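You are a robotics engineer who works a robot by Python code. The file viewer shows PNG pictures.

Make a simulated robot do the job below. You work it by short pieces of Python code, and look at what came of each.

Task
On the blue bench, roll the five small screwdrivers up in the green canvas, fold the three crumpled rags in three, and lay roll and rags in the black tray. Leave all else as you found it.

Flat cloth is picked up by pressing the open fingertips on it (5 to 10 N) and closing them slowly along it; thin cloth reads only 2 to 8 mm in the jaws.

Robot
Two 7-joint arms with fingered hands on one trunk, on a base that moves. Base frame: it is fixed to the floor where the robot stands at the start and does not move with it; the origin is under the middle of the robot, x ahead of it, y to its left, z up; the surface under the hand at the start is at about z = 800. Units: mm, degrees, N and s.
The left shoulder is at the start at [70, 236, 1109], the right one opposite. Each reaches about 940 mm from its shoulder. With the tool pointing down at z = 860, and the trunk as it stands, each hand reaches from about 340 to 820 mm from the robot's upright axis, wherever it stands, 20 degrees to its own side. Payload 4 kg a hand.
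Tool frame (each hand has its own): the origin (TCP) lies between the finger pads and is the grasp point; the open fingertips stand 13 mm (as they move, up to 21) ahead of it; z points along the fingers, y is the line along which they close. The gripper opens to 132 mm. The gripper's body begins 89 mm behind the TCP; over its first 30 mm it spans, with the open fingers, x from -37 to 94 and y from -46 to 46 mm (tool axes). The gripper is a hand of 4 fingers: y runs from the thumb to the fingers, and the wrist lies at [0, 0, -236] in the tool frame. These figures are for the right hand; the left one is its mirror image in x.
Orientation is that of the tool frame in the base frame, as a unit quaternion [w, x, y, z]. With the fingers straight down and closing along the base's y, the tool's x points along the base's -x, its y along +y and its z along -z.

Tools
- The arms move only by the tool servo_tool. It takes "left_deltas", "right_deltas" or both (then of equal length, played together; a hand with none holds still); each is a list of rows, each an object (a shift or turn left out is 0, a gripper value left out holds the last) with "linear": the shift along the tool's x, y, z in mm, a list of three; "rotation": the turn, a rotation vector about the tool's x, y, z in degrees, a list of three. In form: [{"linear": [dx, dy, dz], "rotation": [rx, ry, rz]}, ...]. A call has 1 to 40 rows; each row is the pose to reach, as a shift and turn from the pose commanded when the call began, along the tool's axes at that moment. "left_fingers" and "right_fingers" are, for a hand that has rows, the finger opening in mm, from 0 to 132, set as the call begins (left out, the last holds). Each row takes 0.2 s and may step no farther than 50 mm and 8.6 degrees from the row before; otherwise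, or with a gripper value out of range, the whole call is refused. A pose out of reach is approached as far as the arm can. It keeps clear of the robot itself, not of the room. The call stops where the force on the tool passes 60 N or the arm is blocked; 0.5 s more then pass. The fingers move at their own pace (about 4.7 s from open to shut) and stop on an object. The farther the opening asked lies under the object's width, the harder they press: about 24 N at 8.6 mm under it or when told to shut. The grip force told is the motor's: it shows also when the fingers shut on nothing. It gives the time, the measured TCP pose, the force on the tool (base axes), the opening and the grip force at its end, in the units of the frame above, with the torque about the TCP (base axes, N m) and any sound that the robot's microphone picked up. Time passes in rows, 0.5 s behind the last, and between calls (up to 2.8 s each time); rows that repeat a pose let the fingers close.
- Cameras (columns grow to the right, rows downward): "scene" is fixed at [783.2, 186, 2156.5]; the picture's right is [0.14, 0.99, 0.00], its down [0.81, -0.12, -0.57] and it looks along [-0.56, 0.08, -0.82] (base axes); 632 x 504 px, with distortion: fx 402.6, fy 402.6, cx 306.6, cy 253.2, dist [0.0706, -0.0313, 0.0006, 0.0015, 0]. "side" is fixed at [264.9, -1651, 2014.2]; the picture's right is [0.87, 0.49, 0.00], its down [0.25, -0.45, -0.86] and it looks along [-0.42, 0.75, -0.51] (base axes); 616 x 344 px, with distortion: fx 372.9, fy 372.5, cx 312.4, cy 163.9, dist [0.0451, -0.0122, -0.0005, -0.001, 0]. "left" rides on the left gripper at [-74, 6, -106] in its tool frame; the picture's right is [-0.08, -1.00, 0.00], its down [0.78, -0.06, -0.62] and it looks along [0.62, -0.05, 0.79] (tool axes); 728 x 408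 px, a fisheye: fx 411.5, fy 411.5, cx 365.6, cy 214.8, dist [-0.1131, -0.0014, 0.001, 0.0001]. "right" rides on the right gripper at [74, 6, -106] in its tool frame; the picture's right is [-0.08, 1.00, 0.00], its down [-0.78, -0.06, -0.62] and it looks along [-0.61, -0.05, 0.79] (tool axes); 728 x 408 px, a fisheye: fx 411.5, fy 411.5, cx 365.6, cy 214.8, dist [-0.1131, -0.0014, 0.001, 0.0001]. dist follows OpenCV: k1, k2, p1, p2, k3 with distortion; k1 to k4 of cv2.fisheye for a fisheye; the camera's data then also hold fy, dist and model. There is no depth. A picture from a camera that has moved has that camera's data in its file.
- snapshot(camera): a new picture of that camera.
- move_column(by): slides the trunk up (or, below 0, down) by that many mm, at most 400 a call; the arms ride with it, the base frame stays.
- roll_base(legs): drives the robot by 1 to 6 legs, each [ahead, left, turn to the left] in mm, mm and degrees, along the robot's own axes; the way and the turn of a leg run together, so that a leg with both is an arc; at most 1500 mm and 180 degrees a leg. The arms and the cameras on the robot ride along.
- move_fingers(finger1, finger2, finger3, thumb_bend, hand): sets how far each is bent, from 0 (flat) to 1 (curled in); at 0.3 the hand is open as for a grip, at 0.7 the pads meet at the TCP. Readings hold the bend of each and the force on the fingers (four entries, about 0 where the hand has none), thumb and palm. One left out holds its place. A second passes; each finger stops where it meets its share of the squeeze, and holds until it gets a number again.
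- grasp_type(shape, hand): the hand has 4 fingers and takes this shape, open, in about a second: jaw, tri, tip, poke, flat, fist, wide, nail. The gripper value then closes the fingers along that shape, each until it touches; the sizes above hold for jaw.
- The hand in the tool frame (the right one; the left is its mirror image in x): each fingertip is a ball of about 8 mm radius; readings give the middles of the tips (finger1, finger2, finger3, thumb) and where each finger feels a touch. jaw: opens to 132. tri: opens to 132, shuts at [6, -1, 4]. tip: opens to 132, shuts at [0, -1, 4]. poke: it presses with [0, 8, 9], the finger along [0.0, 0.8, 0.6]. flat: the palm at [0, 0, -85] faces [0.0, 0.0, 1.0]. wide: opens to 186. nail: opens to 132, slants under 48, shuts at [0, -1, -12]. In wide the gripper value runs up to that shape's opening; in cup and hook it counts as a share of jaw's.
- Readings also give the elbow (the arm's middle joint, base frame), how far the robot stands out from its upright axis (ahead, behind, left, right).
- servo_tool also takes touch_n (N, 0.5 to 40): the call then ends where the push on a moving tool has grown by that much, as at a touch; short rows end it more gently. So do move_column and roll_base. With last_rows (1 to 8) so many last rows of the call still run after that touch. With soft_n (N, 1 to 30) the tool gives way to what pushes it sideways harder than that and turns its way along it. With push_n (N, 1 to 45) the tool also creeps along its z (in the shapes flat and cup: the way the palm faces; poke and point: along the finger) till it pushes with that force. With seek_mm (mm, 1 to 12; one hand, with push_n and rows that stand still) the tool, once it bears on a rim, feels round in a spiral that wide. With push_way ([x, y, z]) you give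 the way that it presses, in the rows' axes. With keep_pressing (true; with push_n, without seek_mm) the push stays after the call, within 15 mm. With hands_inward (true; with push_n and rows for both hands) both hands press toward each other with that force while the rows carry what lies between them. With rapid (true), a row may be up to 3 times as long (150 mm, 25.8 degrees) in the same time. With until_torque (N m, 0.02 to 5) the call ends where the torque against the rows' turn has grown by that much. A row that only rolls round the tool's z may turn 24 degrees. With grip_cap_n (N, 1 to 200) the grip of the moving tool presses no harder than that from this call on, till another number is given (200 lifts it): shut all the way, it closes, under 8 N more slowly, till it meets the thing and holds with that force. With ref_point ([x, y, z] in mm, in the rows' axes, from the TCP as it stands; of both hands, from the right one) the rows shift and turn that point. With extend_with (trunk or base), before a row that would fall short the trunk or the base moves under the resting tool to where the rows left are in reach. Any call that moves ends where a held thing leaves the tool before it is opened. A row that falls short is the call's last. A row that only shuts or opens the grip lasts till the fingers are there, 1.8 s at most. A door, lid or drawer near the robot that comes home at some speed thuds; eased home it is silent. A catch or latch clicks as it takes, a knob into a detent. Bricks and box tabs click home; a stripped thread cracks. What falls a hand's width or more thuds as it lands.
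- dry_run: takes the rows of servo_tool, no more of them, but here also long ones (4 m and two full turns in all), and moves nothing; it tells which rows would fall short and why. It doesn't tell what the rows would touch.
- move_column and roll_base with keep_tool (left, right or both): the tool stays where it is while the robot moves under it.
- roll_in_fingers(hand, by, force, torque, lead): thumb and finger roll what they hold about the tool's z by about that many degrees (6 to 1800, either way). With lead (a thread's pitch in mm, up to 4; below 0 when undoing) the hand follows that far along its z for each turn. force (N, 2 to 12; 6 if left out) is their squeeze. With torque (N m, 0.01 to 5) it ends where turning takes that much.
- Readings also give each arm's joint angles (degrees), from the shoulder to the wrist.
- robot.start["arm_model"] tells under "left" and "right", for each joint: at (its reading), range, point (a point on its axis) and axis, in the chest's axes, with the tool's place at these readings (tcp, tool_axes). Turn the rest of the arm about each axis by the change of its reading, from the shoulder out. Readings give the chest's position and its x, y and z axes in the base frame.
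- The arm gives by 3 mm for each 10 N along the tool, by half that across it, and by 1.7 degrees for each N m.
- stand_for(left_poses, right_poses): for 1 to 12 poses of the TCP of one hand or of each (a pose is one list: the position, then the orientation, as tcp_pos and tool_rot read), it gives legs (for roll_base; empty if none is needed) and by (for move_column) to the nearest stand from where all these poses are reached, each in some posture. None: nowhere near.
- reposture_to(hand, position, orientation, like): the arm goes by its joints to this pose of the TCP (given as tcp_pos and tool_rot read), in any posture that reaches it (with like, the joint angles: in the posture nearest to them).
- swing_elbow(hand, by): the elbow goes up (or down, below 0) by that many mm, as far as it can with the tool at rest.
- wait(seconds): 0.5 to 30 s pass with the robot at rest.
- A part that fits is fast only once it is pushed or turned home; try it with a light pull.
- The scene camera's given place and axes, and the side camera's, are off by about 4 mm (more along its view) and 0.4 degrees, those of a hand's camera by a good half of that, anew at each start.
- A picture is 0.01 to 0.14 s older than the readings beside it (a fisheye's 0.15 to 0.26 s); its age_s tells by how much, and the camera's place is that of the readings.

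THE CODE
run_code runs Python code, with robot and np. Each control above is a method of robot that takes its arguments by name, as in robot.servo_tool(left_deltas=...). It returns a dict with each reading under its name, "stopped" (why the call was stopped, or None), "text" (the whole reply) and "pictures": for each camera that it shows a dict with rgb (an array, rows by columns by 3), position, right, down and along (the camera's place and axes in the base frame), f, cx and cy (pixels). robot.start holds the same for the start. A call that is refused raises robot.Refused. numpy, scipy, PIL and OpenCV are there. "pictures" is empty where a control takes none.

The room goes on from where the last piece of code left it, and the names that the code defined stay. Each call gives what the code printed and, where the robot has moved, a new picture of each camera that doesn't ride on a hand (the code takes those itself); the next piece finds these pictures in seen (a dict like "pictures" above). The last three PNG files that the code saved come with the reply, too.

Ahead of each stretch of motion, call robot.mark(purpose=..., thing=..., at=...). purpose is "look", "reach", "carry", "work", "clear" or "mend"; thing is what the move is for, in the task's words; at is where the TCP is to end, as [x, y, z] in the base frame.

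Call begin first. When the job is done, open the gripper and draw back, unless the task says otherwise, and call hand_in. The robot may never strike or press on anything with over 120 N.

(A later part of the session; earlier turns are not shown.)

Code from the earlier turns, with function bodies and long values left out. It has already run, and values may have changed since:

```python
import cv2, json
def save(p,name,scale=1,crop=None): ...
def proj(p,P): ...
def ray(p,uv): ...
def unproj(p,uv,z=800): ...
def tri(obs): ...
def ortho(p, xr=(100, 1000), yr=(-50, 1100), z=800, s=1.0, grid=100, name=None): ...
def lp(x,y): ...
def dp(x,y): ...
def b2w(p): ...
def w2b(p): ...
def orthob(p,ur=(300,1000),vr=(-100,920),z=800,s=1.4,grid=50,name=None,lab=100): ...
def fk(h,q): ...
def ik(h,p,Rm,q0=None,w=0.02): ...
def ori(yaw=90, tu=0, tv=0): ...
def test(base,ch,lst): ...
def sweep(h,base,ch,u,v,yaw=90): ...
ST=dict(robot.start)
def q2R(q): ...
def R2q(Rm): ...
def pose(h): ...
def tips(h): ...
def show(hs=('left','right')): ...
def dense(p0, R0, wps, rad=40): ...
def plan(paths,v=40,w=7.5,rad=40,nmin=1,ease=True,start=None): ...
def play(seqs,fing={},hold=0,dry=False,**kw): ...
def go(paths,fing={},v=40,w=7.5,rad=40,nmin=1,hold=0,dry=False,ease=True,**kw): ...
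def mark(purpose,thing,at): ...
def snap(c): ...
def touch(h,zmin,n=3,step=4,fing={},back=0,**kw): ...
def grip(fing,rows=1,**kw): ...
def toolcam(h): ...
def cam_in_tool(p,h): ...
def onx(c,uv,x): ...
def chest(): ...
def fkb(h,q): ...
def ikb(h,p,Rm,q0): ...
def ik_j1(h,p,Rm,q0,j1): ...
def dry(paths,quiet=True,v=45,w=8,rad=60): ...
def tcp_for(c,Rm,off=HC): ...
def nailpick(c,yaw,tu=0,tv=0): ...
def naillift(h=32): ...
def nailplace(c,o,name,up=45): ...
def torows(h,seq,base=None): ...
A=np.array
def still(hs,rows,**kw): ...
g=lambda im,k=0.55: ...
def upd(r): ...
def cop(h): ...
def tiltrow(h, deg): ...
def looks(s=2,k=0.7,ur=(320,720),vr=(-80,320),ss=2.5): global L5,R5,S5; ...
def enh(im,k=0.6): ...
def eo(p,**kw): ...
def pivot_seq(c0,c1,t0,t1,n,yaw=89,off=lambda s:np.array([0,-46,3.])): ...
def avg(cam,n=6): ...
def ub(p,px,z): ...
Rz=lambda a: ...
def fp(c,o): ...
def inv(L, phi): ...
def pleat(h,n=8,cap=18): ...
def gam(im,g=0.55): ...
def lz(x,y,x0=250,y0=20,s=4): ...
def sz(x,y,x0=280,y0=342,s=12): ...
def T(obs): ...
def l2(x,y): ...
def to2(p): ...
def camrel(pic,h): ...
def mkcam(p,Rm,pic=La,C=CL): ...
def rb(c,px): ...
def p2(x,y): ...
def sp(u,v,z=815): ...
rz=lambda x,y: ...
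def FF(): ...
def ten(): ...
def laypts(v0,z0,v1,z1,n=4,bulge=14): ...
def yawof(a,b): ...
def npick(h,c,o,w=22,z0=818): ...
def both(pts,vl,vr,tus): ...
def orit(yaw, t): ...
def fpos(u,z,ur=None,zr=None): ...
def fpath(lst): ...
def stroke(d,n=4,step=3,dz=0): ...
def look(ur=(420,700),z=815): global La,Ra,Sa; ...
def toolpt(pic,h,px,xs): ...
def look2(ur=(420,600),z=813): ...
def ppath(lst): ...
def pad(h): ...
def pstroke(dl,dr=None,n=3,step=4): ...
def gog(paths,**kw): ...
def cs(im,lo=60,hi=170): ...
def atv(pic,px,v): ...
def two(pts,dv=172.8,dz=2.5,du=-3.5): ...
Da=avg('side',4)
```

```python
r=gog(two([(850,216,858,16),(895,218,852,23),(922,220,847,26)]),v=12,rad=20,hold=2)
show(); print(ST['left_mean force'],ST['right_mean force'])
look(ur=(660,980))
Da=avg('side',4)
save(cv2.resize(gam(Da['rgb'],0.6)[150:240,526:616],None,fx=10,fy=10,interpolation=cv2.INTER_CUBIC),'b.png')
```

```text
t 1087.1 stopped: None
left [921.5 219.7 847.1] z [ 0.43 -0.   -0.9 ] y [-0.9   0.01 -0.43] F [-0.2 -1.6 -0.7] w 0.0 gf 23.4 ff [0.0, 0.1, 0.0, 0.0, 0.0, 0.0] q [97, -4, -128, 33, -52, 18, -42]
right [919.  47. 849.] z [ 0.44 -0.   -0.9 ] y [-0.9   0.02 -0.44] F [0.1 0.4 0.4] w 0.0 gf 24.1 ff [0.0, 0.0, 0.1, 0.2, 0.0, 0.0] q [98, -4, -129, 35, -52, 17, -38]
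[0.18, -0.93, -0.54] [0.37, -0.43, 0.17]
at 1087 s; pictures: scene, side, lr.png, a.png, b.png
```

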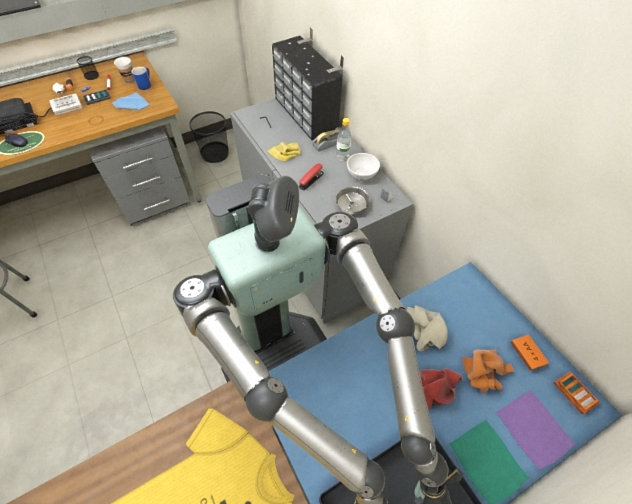

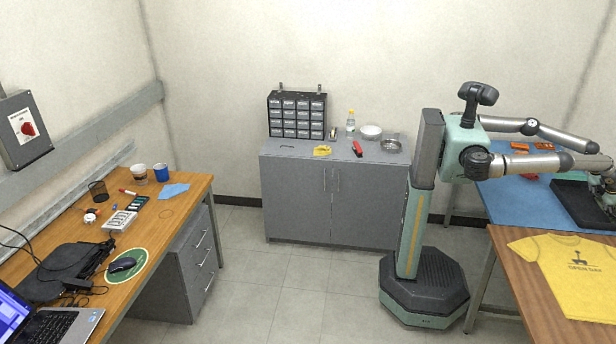

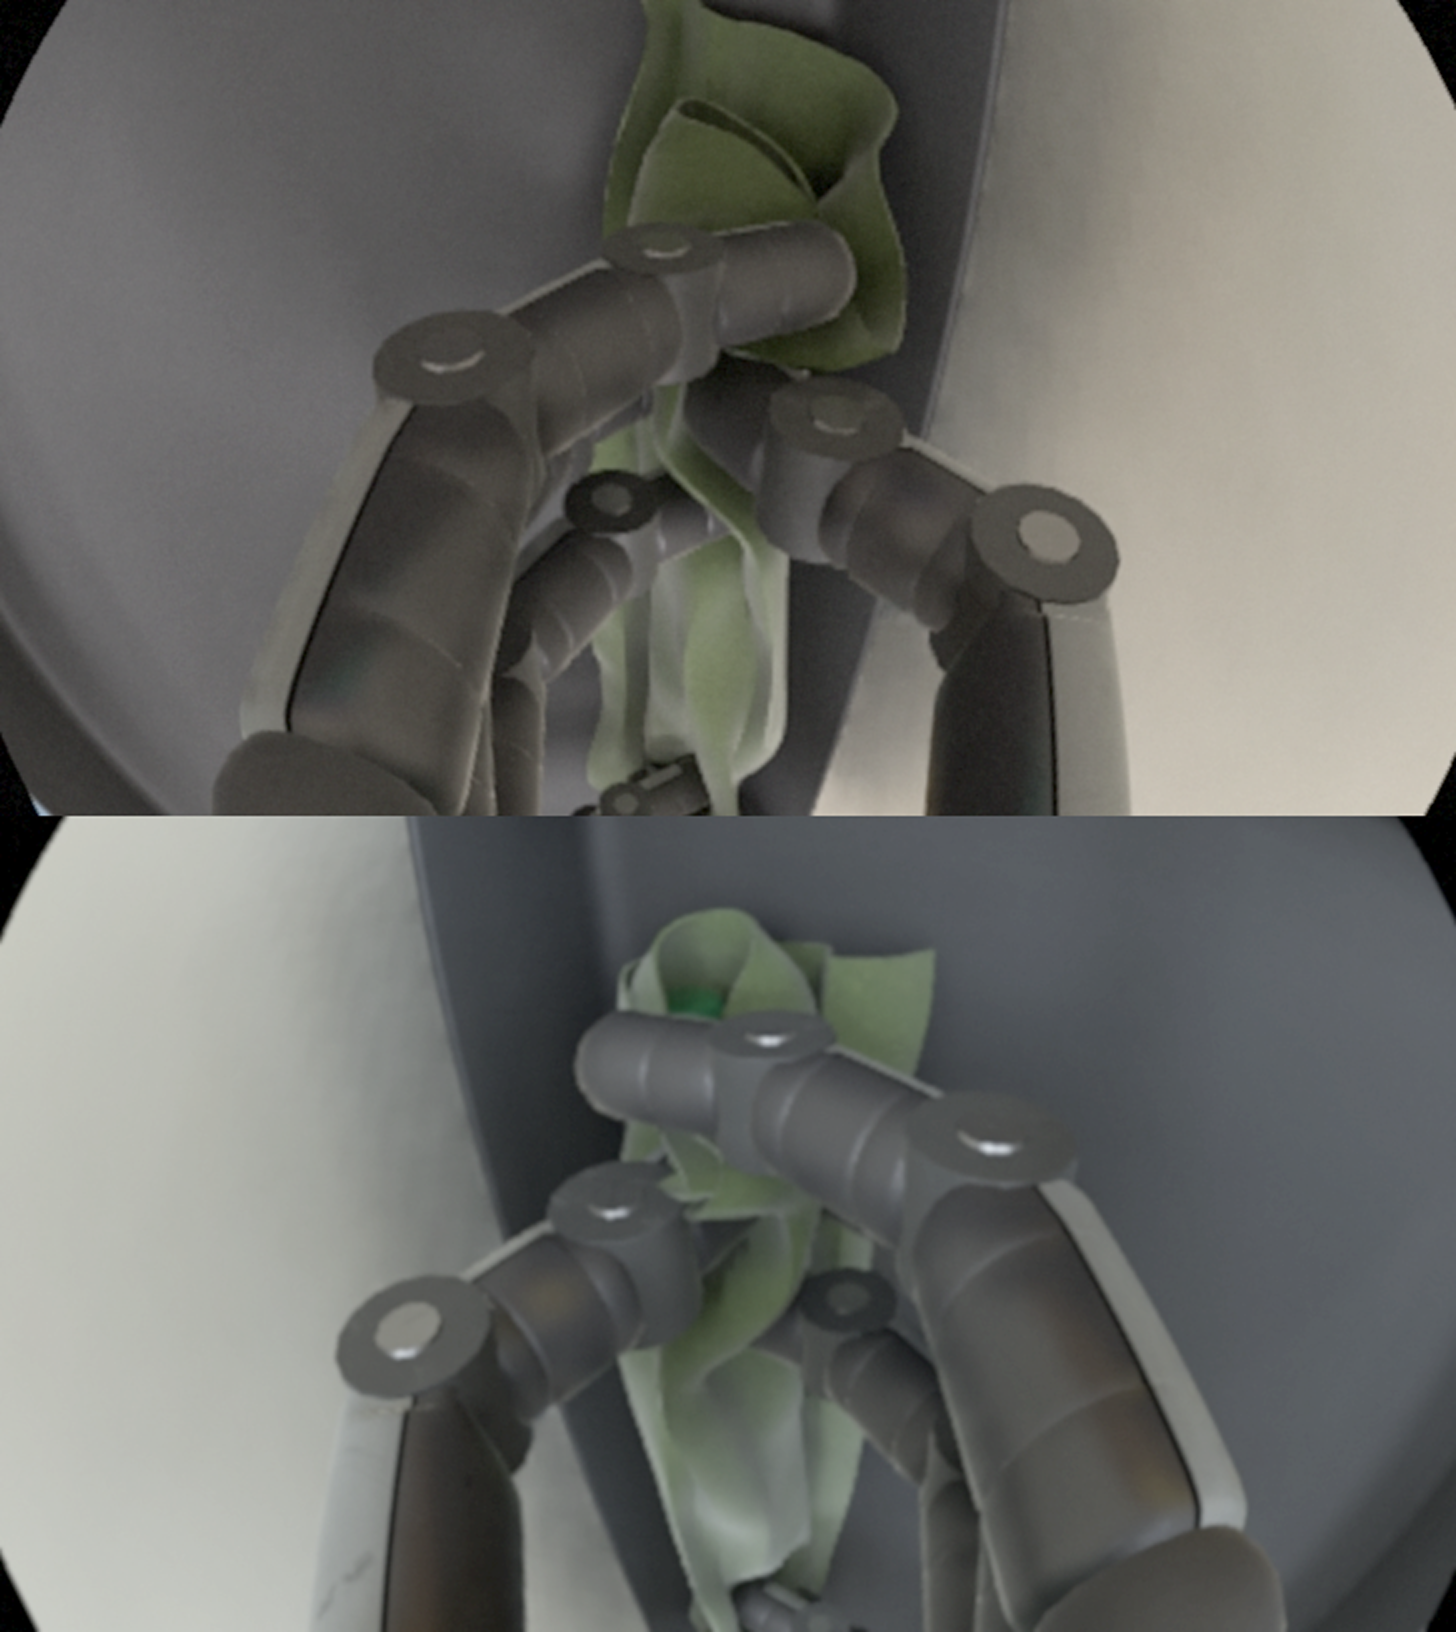

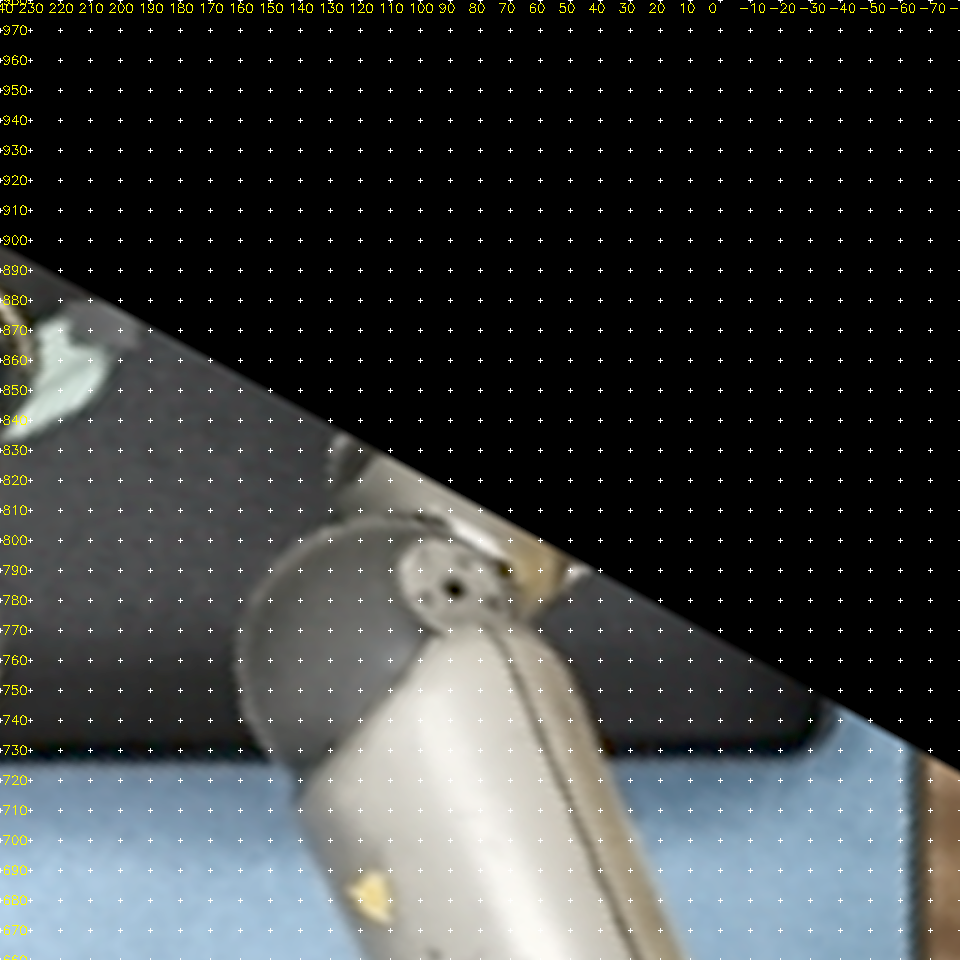

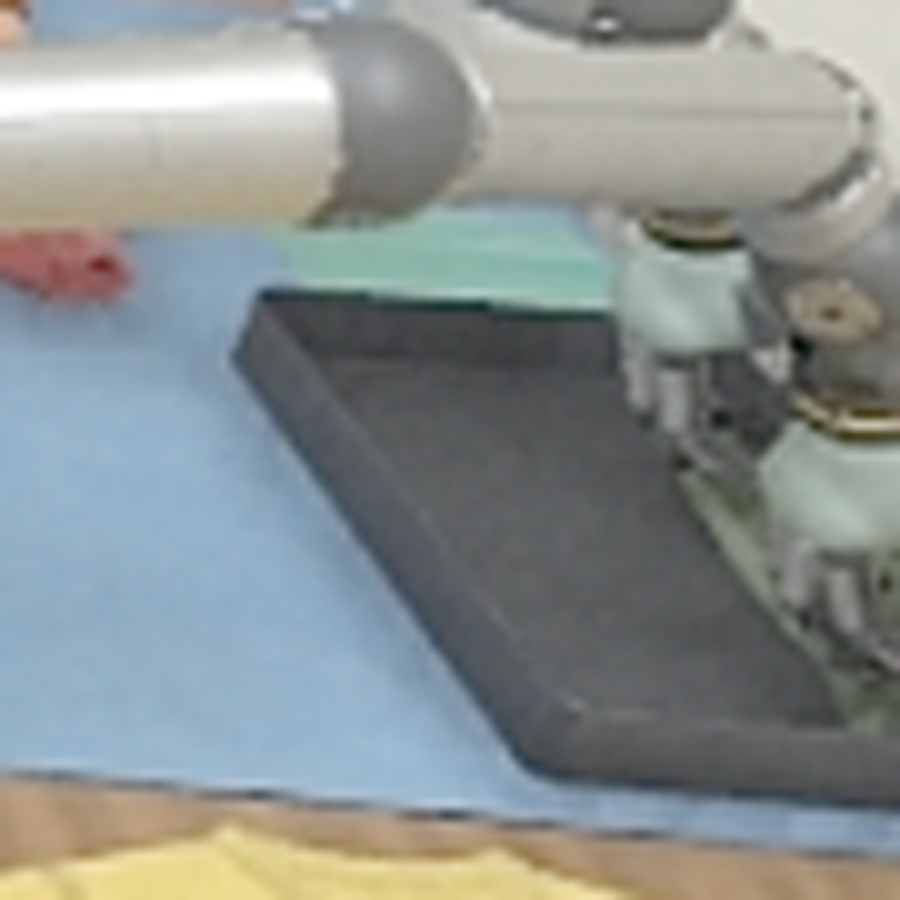

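```python
r=gog(two([(914,220,849,26),(903,220,848,25)],dv=172),v=5,rad=8)
show()
look(ur=(660,980))
```

```text
t 1089.5 stopped: None
left [903.4 220.6 847.7] z [ 0.43 -0.   -0.9 ] y [-0.9   0.01 -0.43] F [-0.6 -1.5 -0.7] w 0.0 gf 23.7 ff [0.1, 0.0, 0.1, 0.0, 0.0, 0.1] q [99, 1, -124, 44, -53, 12, -39]
right [899.6  47.8 850.9] z [ 0.41 -0.   -0.91] y [-0.91  0.01 -0.41] F [0.4 0.4 0.1] w 0.0 gf 23.8 ff [0.1, 0.0, 0.1, 0.0, 0.0, 0.1] q [100, 0, -126, 44, -54, 14, -36]
at 1090 s; pictures: scene, side, lr.png, a.png
```

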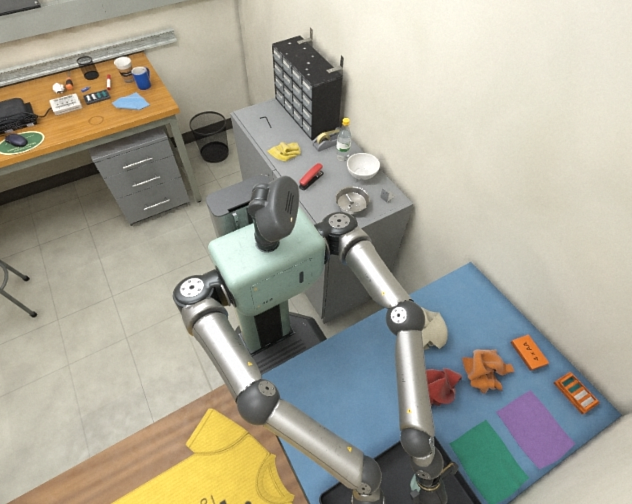

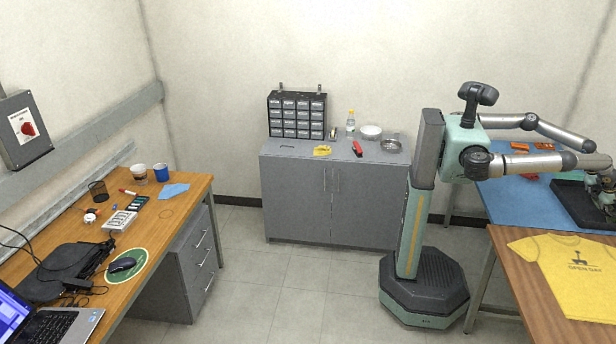

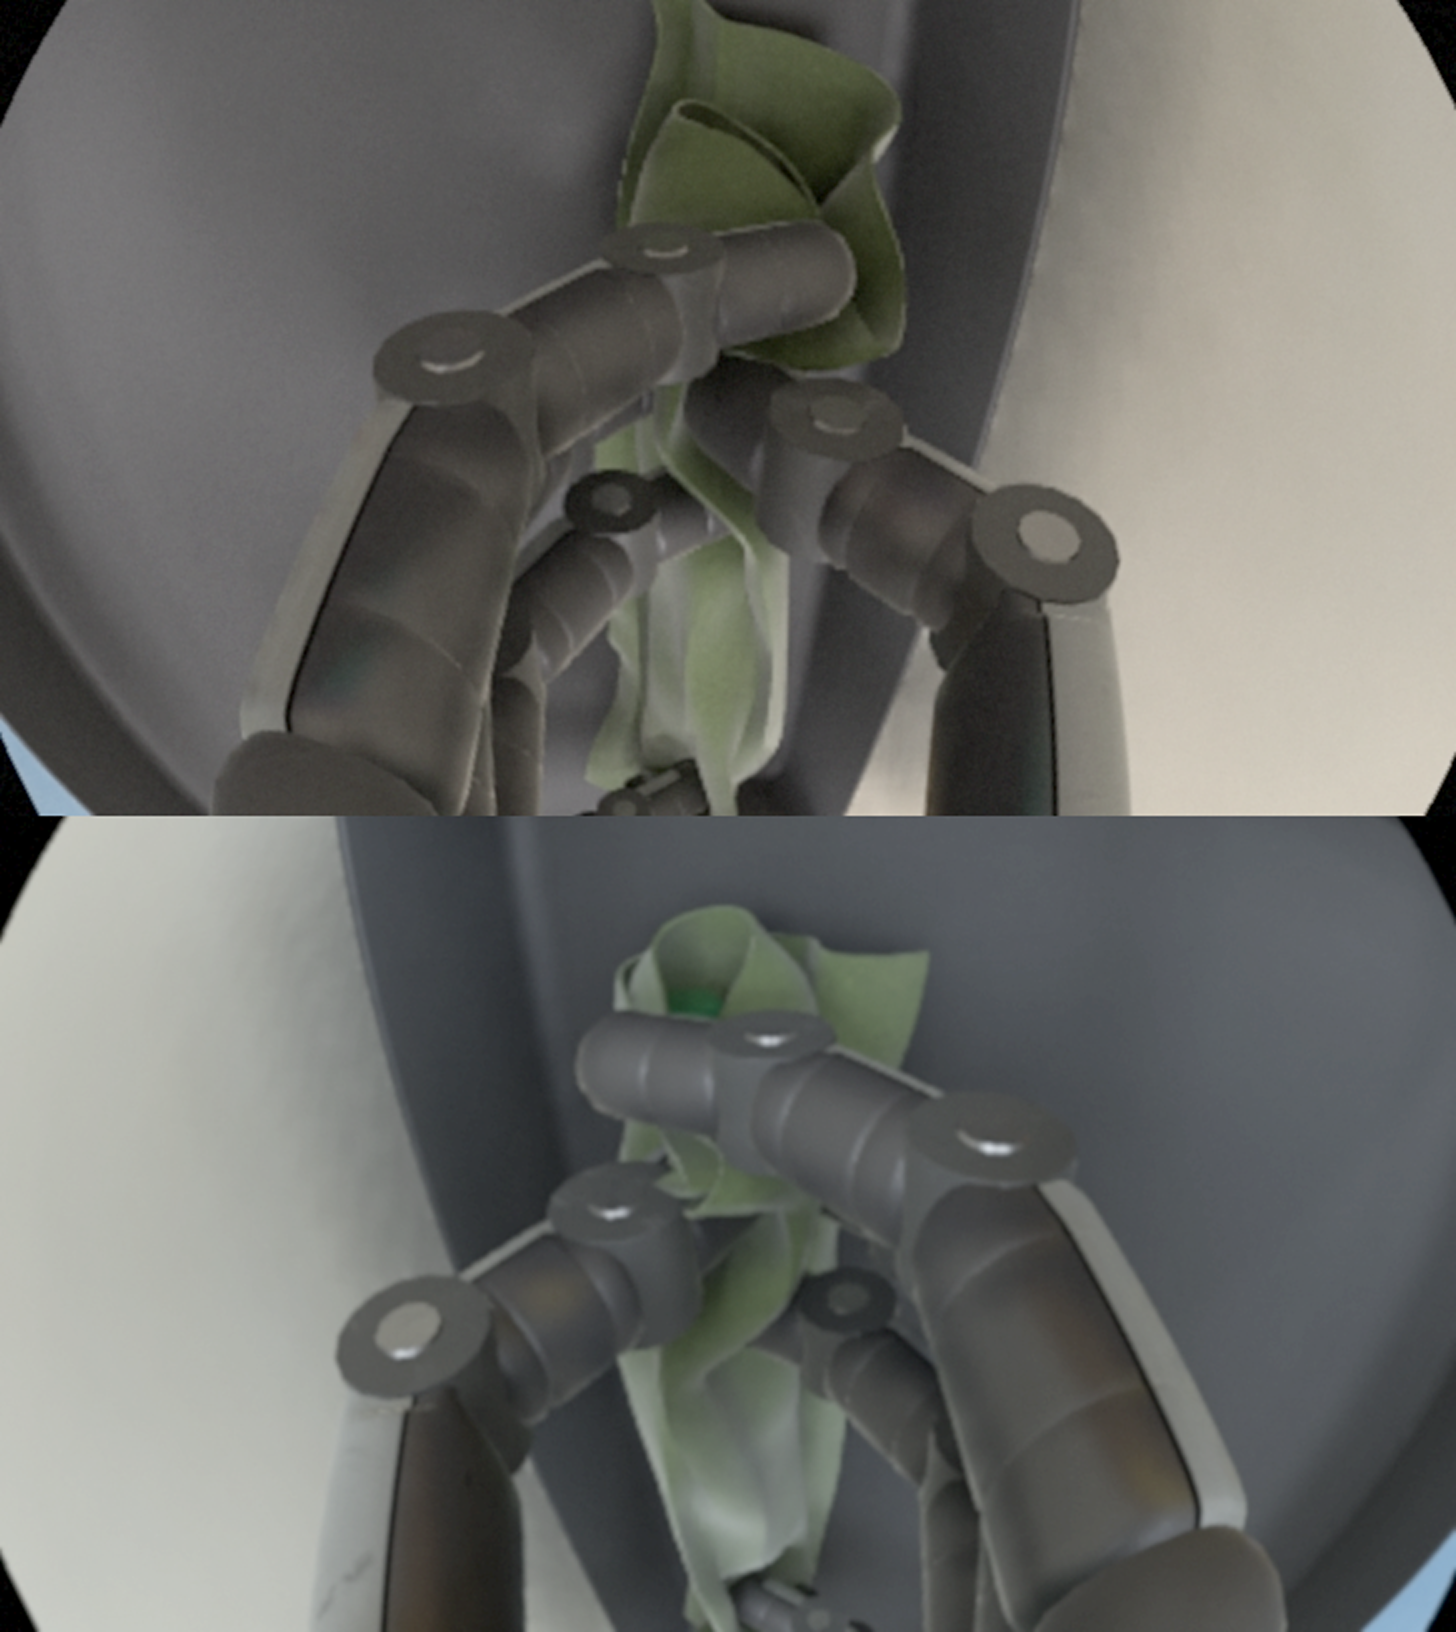

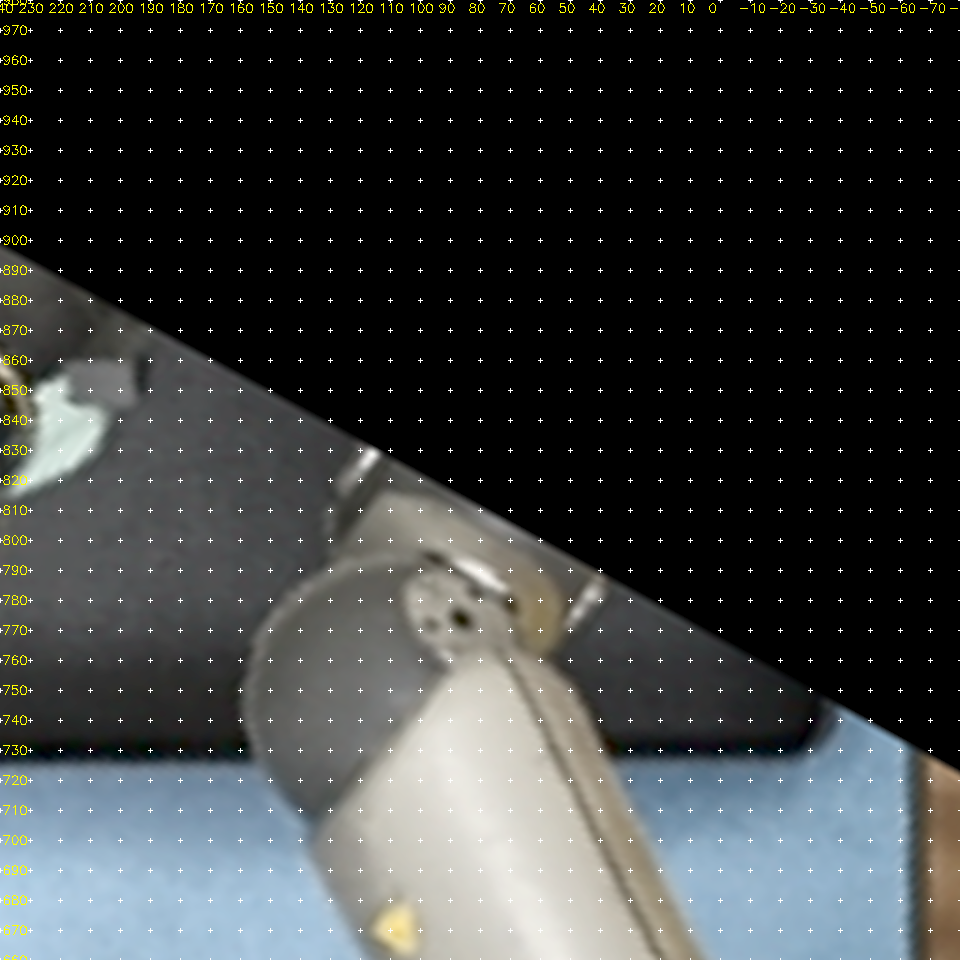

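```python
r=gog(two([(925,220,846,27),(934,220,843,28),(933,220,838,28)],dv=171.5),v=6,rad=6,hold=2)
show(); print(ST['left_mean force'],ST['right_mean force'])
look(ur=(660,980))
```

```text
t 1091.9 stopped: None
left [932.8 219.2 838.2] z [ 0.47  0.   -0.88] y [-0.88  0.02 -0.47] F [-1.3 -1.   1.9] w 0.0 gf 24.1 ff [0.1, 0.1, 0.0, 0.1, 0.0, 0.0] q [94, -6, -129, 28, -50, 17, -43]
right [929.4  48.5 841.1] z [ 0.47 -0.   -0.88] y [-0.88  0.02 -0.47] F [-0.5 -0.4  1.6] w 0.0 gf 24.0 ff [0.1, 0.0, 0.1, 0.0, 0.1, 0.0] q [96, -4, -129, 33, -50, 15, -38]
[-0.66, -1.4, 2.7] [-0.19, -0.4, 2.37]
at 1093 s; pictures: scene, side, lr.png, a.png
```

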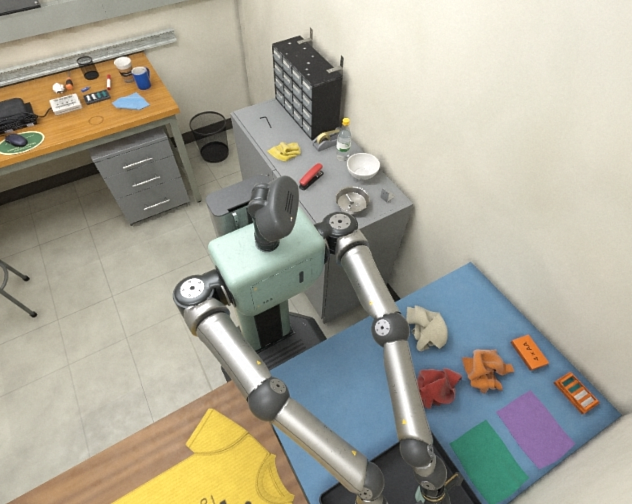

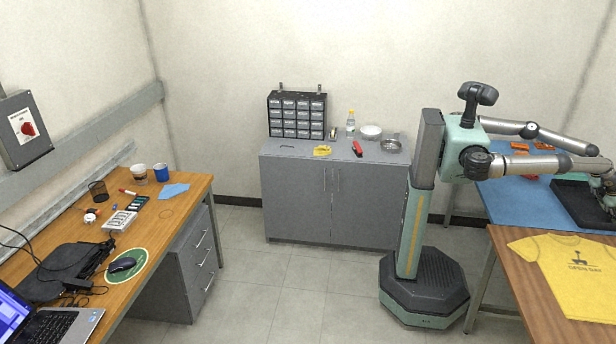

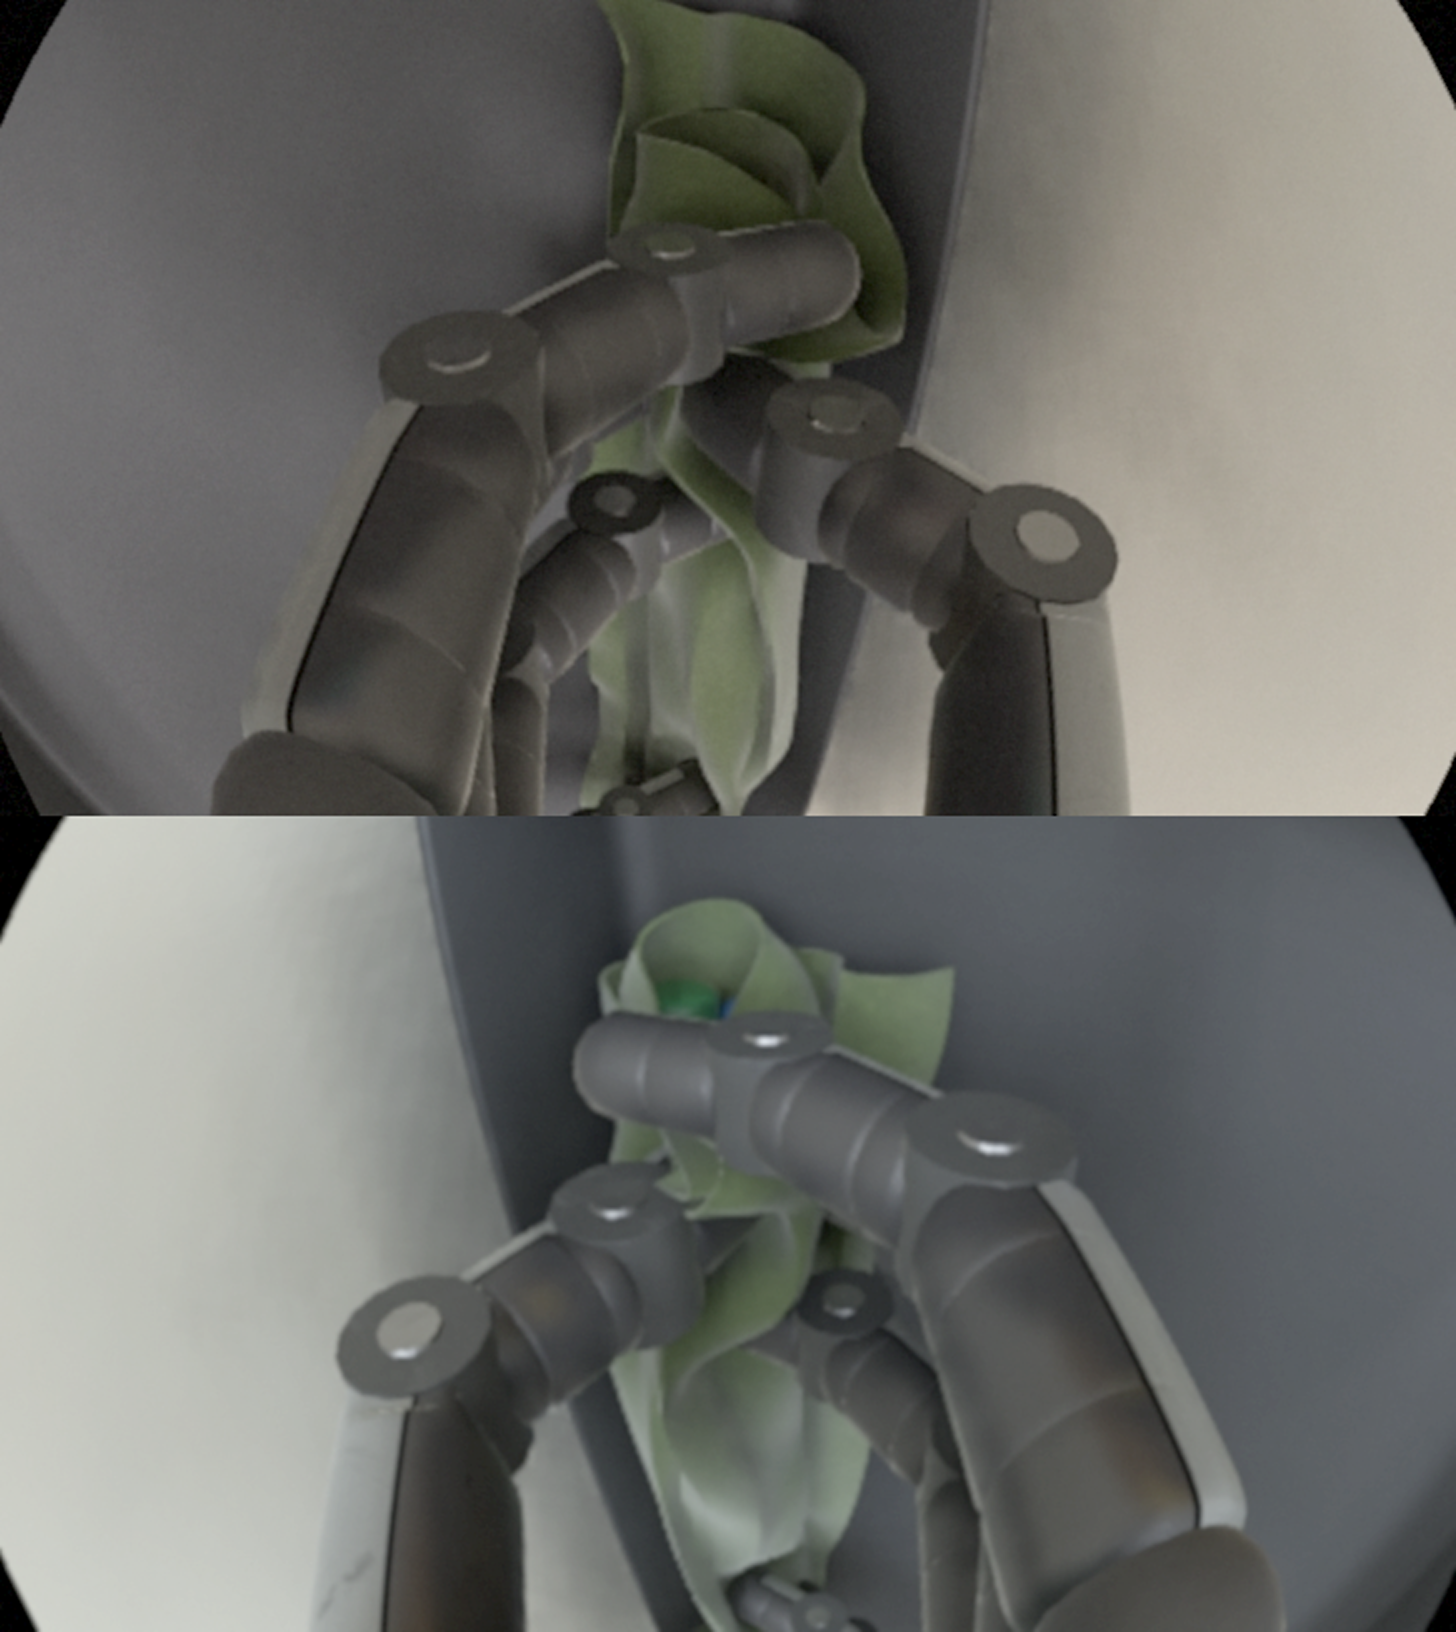

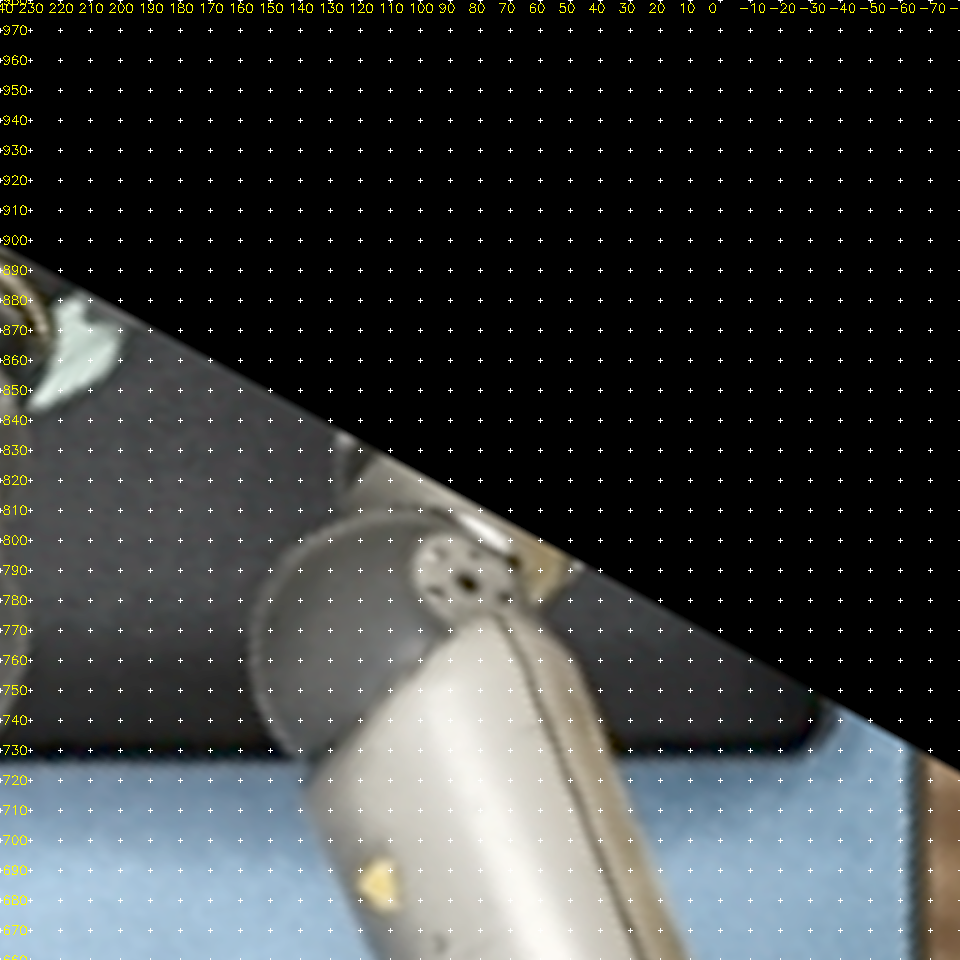

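```python
r=gog({'left':[((921,219.5,839.5),ori(89,27,0))],'right':[((911,48,841.5),ori(89,27,0))]},v=4)
show()
mark('clear','canvas roll',(860,215,930))
pl,Rl=pose('left');pr,Rr=pose('right')
r=gog({'left':[(pl+A([0,0,5]),Rl)],'right':[(pr+A([0,0,5]),Rr)]},fing={'left':26,'right':26},v=1.5,hold=2)
show(); print(ST['left_fingertips'],ST['right_fingertips'])
look(ur=(660,980))
```

```text
t 1097.2 stopped: None
left [921.5 219.5 839.3] z [ 0.46  0.   -0.89] y [-0.89  0.02 -0.46] F [-0.1 -2.2  0. ] w 0.0 gf 24.4 ff [0.1, 0.0, 0.0, 0.1, 0.0, 0.0] q [96, -2, -126, 36, -51, 13, -42]
right [911.1  47.9 840.9] z [ 0.46  0.01 -0.89] y [-0.89  0.02 -0.46] F [0.3 0.7 0.9] w 0.0 gf 24.2 ff [0.1, 0.0, 0.1, 0.1, 0.0, 0.1] q [97, 0, -122, 41, -53, 8, -39]
t 1099.4 stopped: None
left [921.4 219.6 843.7] z [ 0.45  0.   -0.89] y [-0.89  0.02 -0.45] F [-0.1 -1.3 -0.1] w 27.0 gf 0.0 ff [0.0, 0.0, 0.1, 0.0, 0.0, 0.0] q [97, -2, -126, 36, -52, 13, -42]
right [910.9  47.6 846.4] z [ 0.46  0.01 -0.89] y [-0.89  0.02 -0.45] F [0.  0.  0.5] w 26.2 gf 0.1 ff [0.0, 0.1, 0.1, 0.0, 0.0, 0.0] q [98, 1, -122, 42, -53, 8, -39]
[[-22.7, 21.2, 4.4], [0.0, 20.8, 4.4], [22.6, 20.2, 4.7], [-0.4, -23.2, 4.0]] [[22.6, 21.0, 5.5], [-0.5, 21.9, 4.7], [-22.9, 20.8, 5.0], [0.1, -22.8, 4.4]]
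at 1099 s; pictures: scene, side, lr.png, a.png
```

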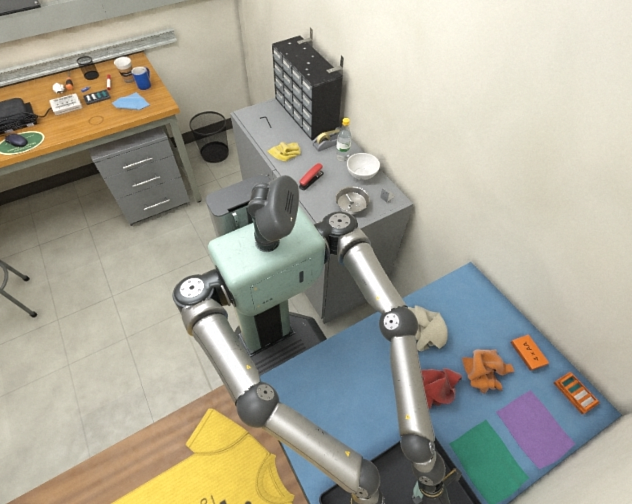

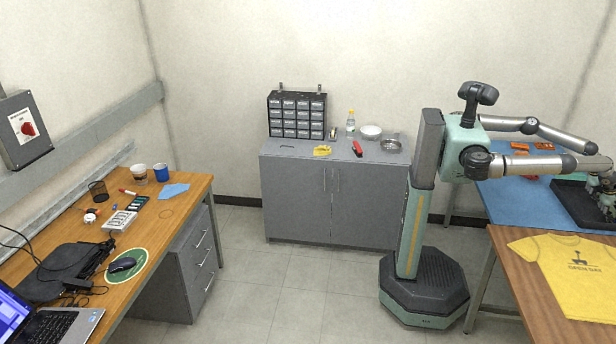

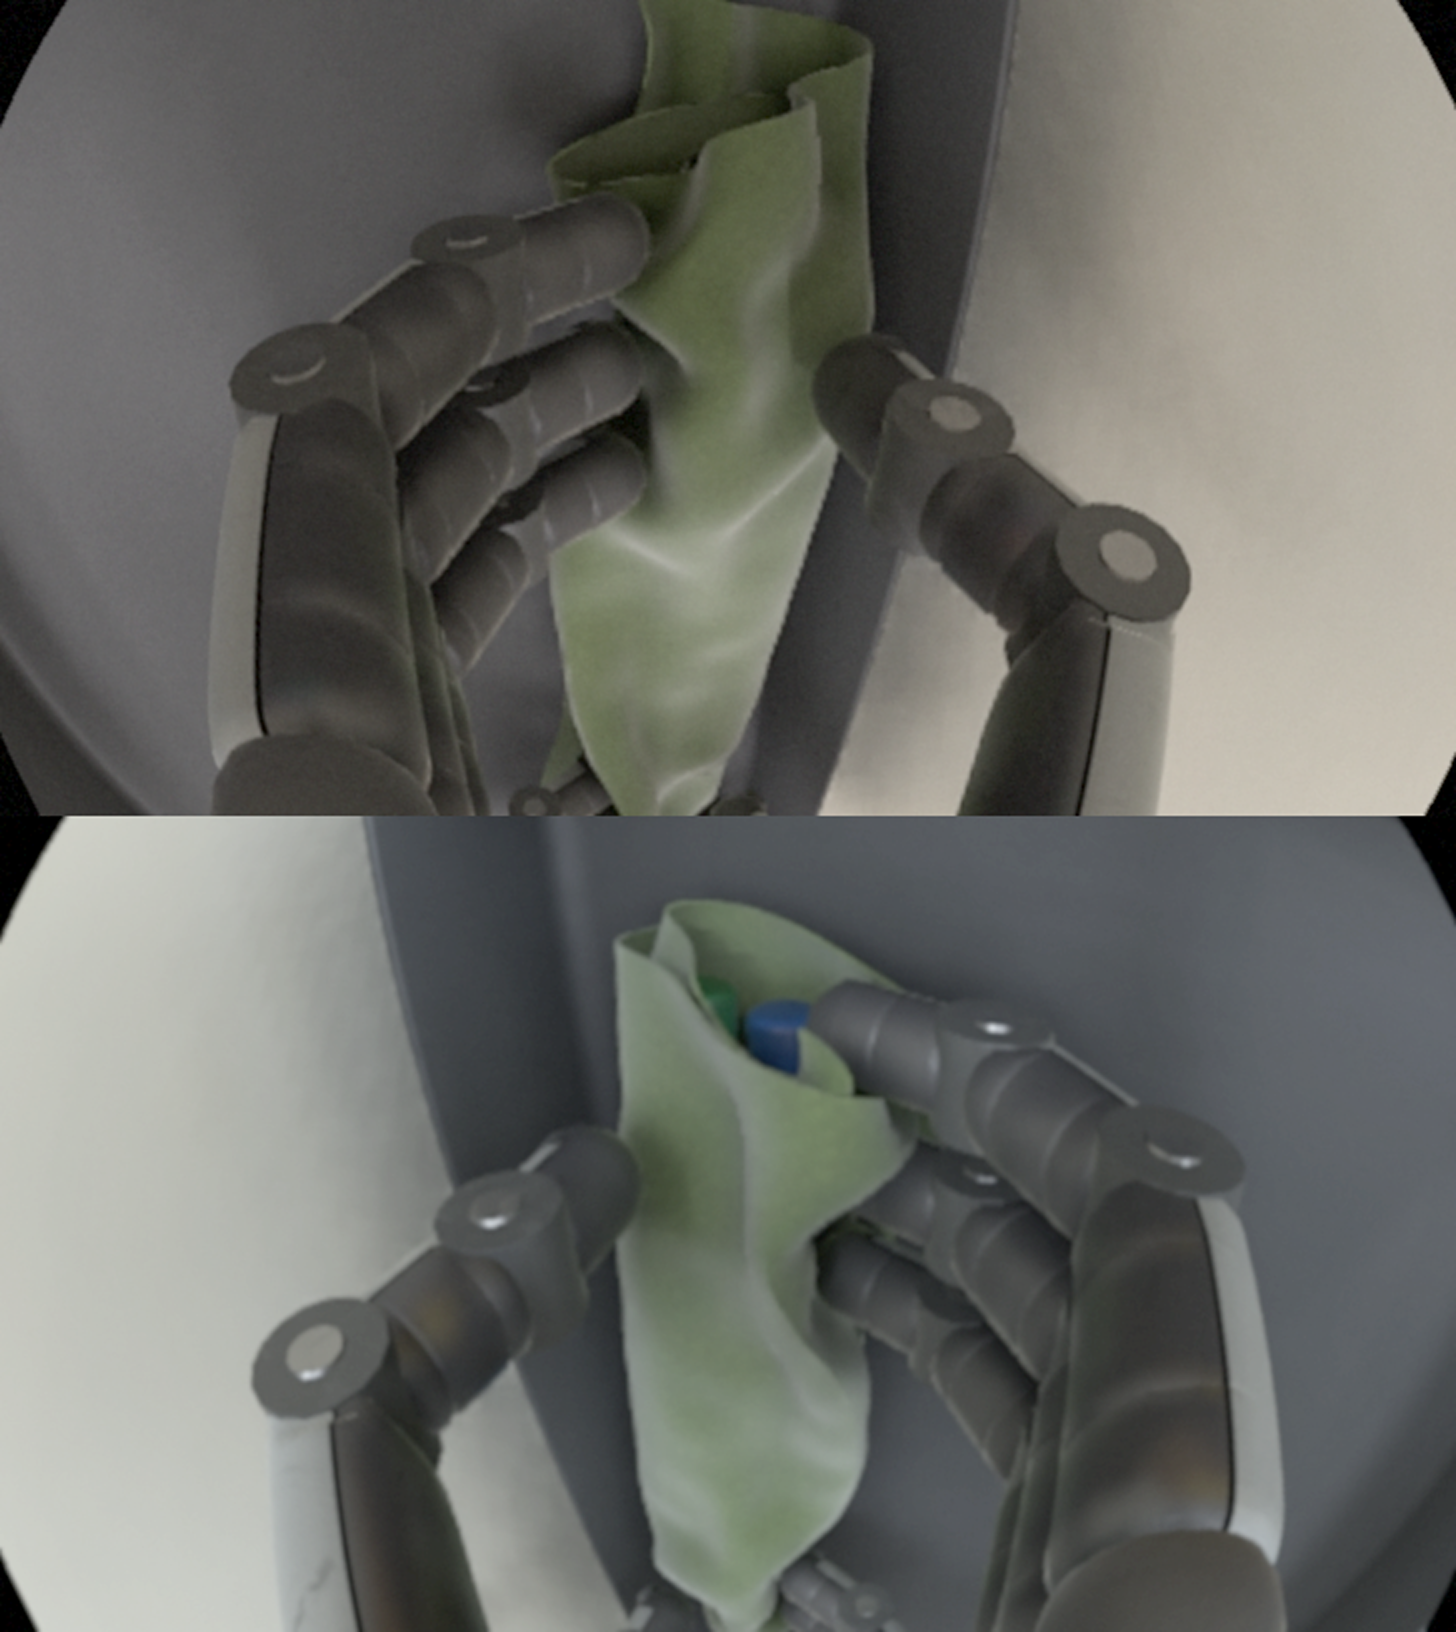

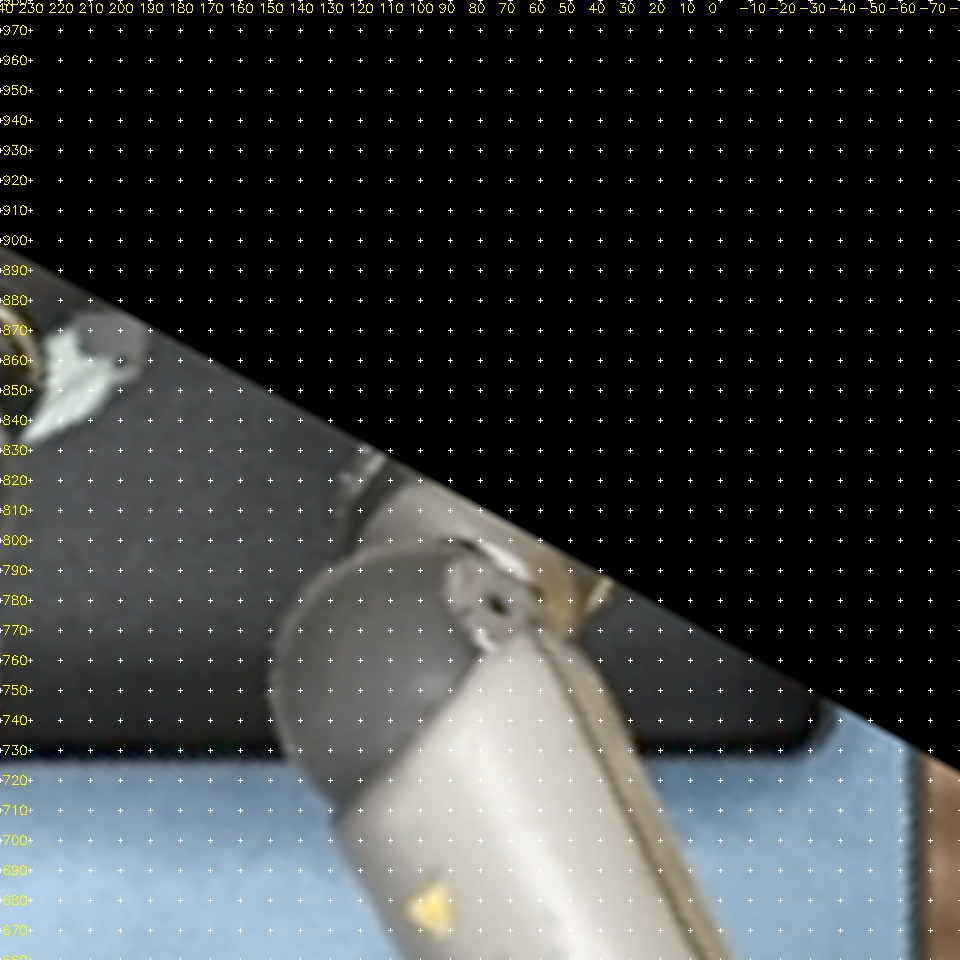

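```python
r=gog({'left':[((913,220,856),ori(89,27,0)),((893,222,885),ori(89,24,0)),((850,235,950),ori(89,18,0))],'right':[((898,48,854),ori(89,27,0)),((880,48,885),ori(89,24,0)),((845,45,950),ori(89,18,0))]},v=12,fing={'left':34,'right':34})
show()
look(ur=(660,980))
```

```text
t 1102.7 stopped: None
left [848.6 236.2 949.9] z [ 0.31 -0.   -0.95] y [-0.95  0.02 -0.31] F [-0.  -0.9  0. ] w 33.8 gf 0.1 ff [0.1, 0.0, 0.0, 0.0, 0.0, 0.0] q [111, 7, -119, 54, -68, 19, -41]
right [844.4  45.6 949.7] z [ 0.32 -0.   -0.95] y [-0.95  0.02 -0.32] F [-0.1  0.   0.6] w 33.1 gf 0.1 ff [0.1, 0.0, 0.0, 0.1, 0.0, 0.1] q [110, 5, -116, 54, -70, 16, -38]
at 1103 s; pictures: scene, side, lr.png, a.png
```

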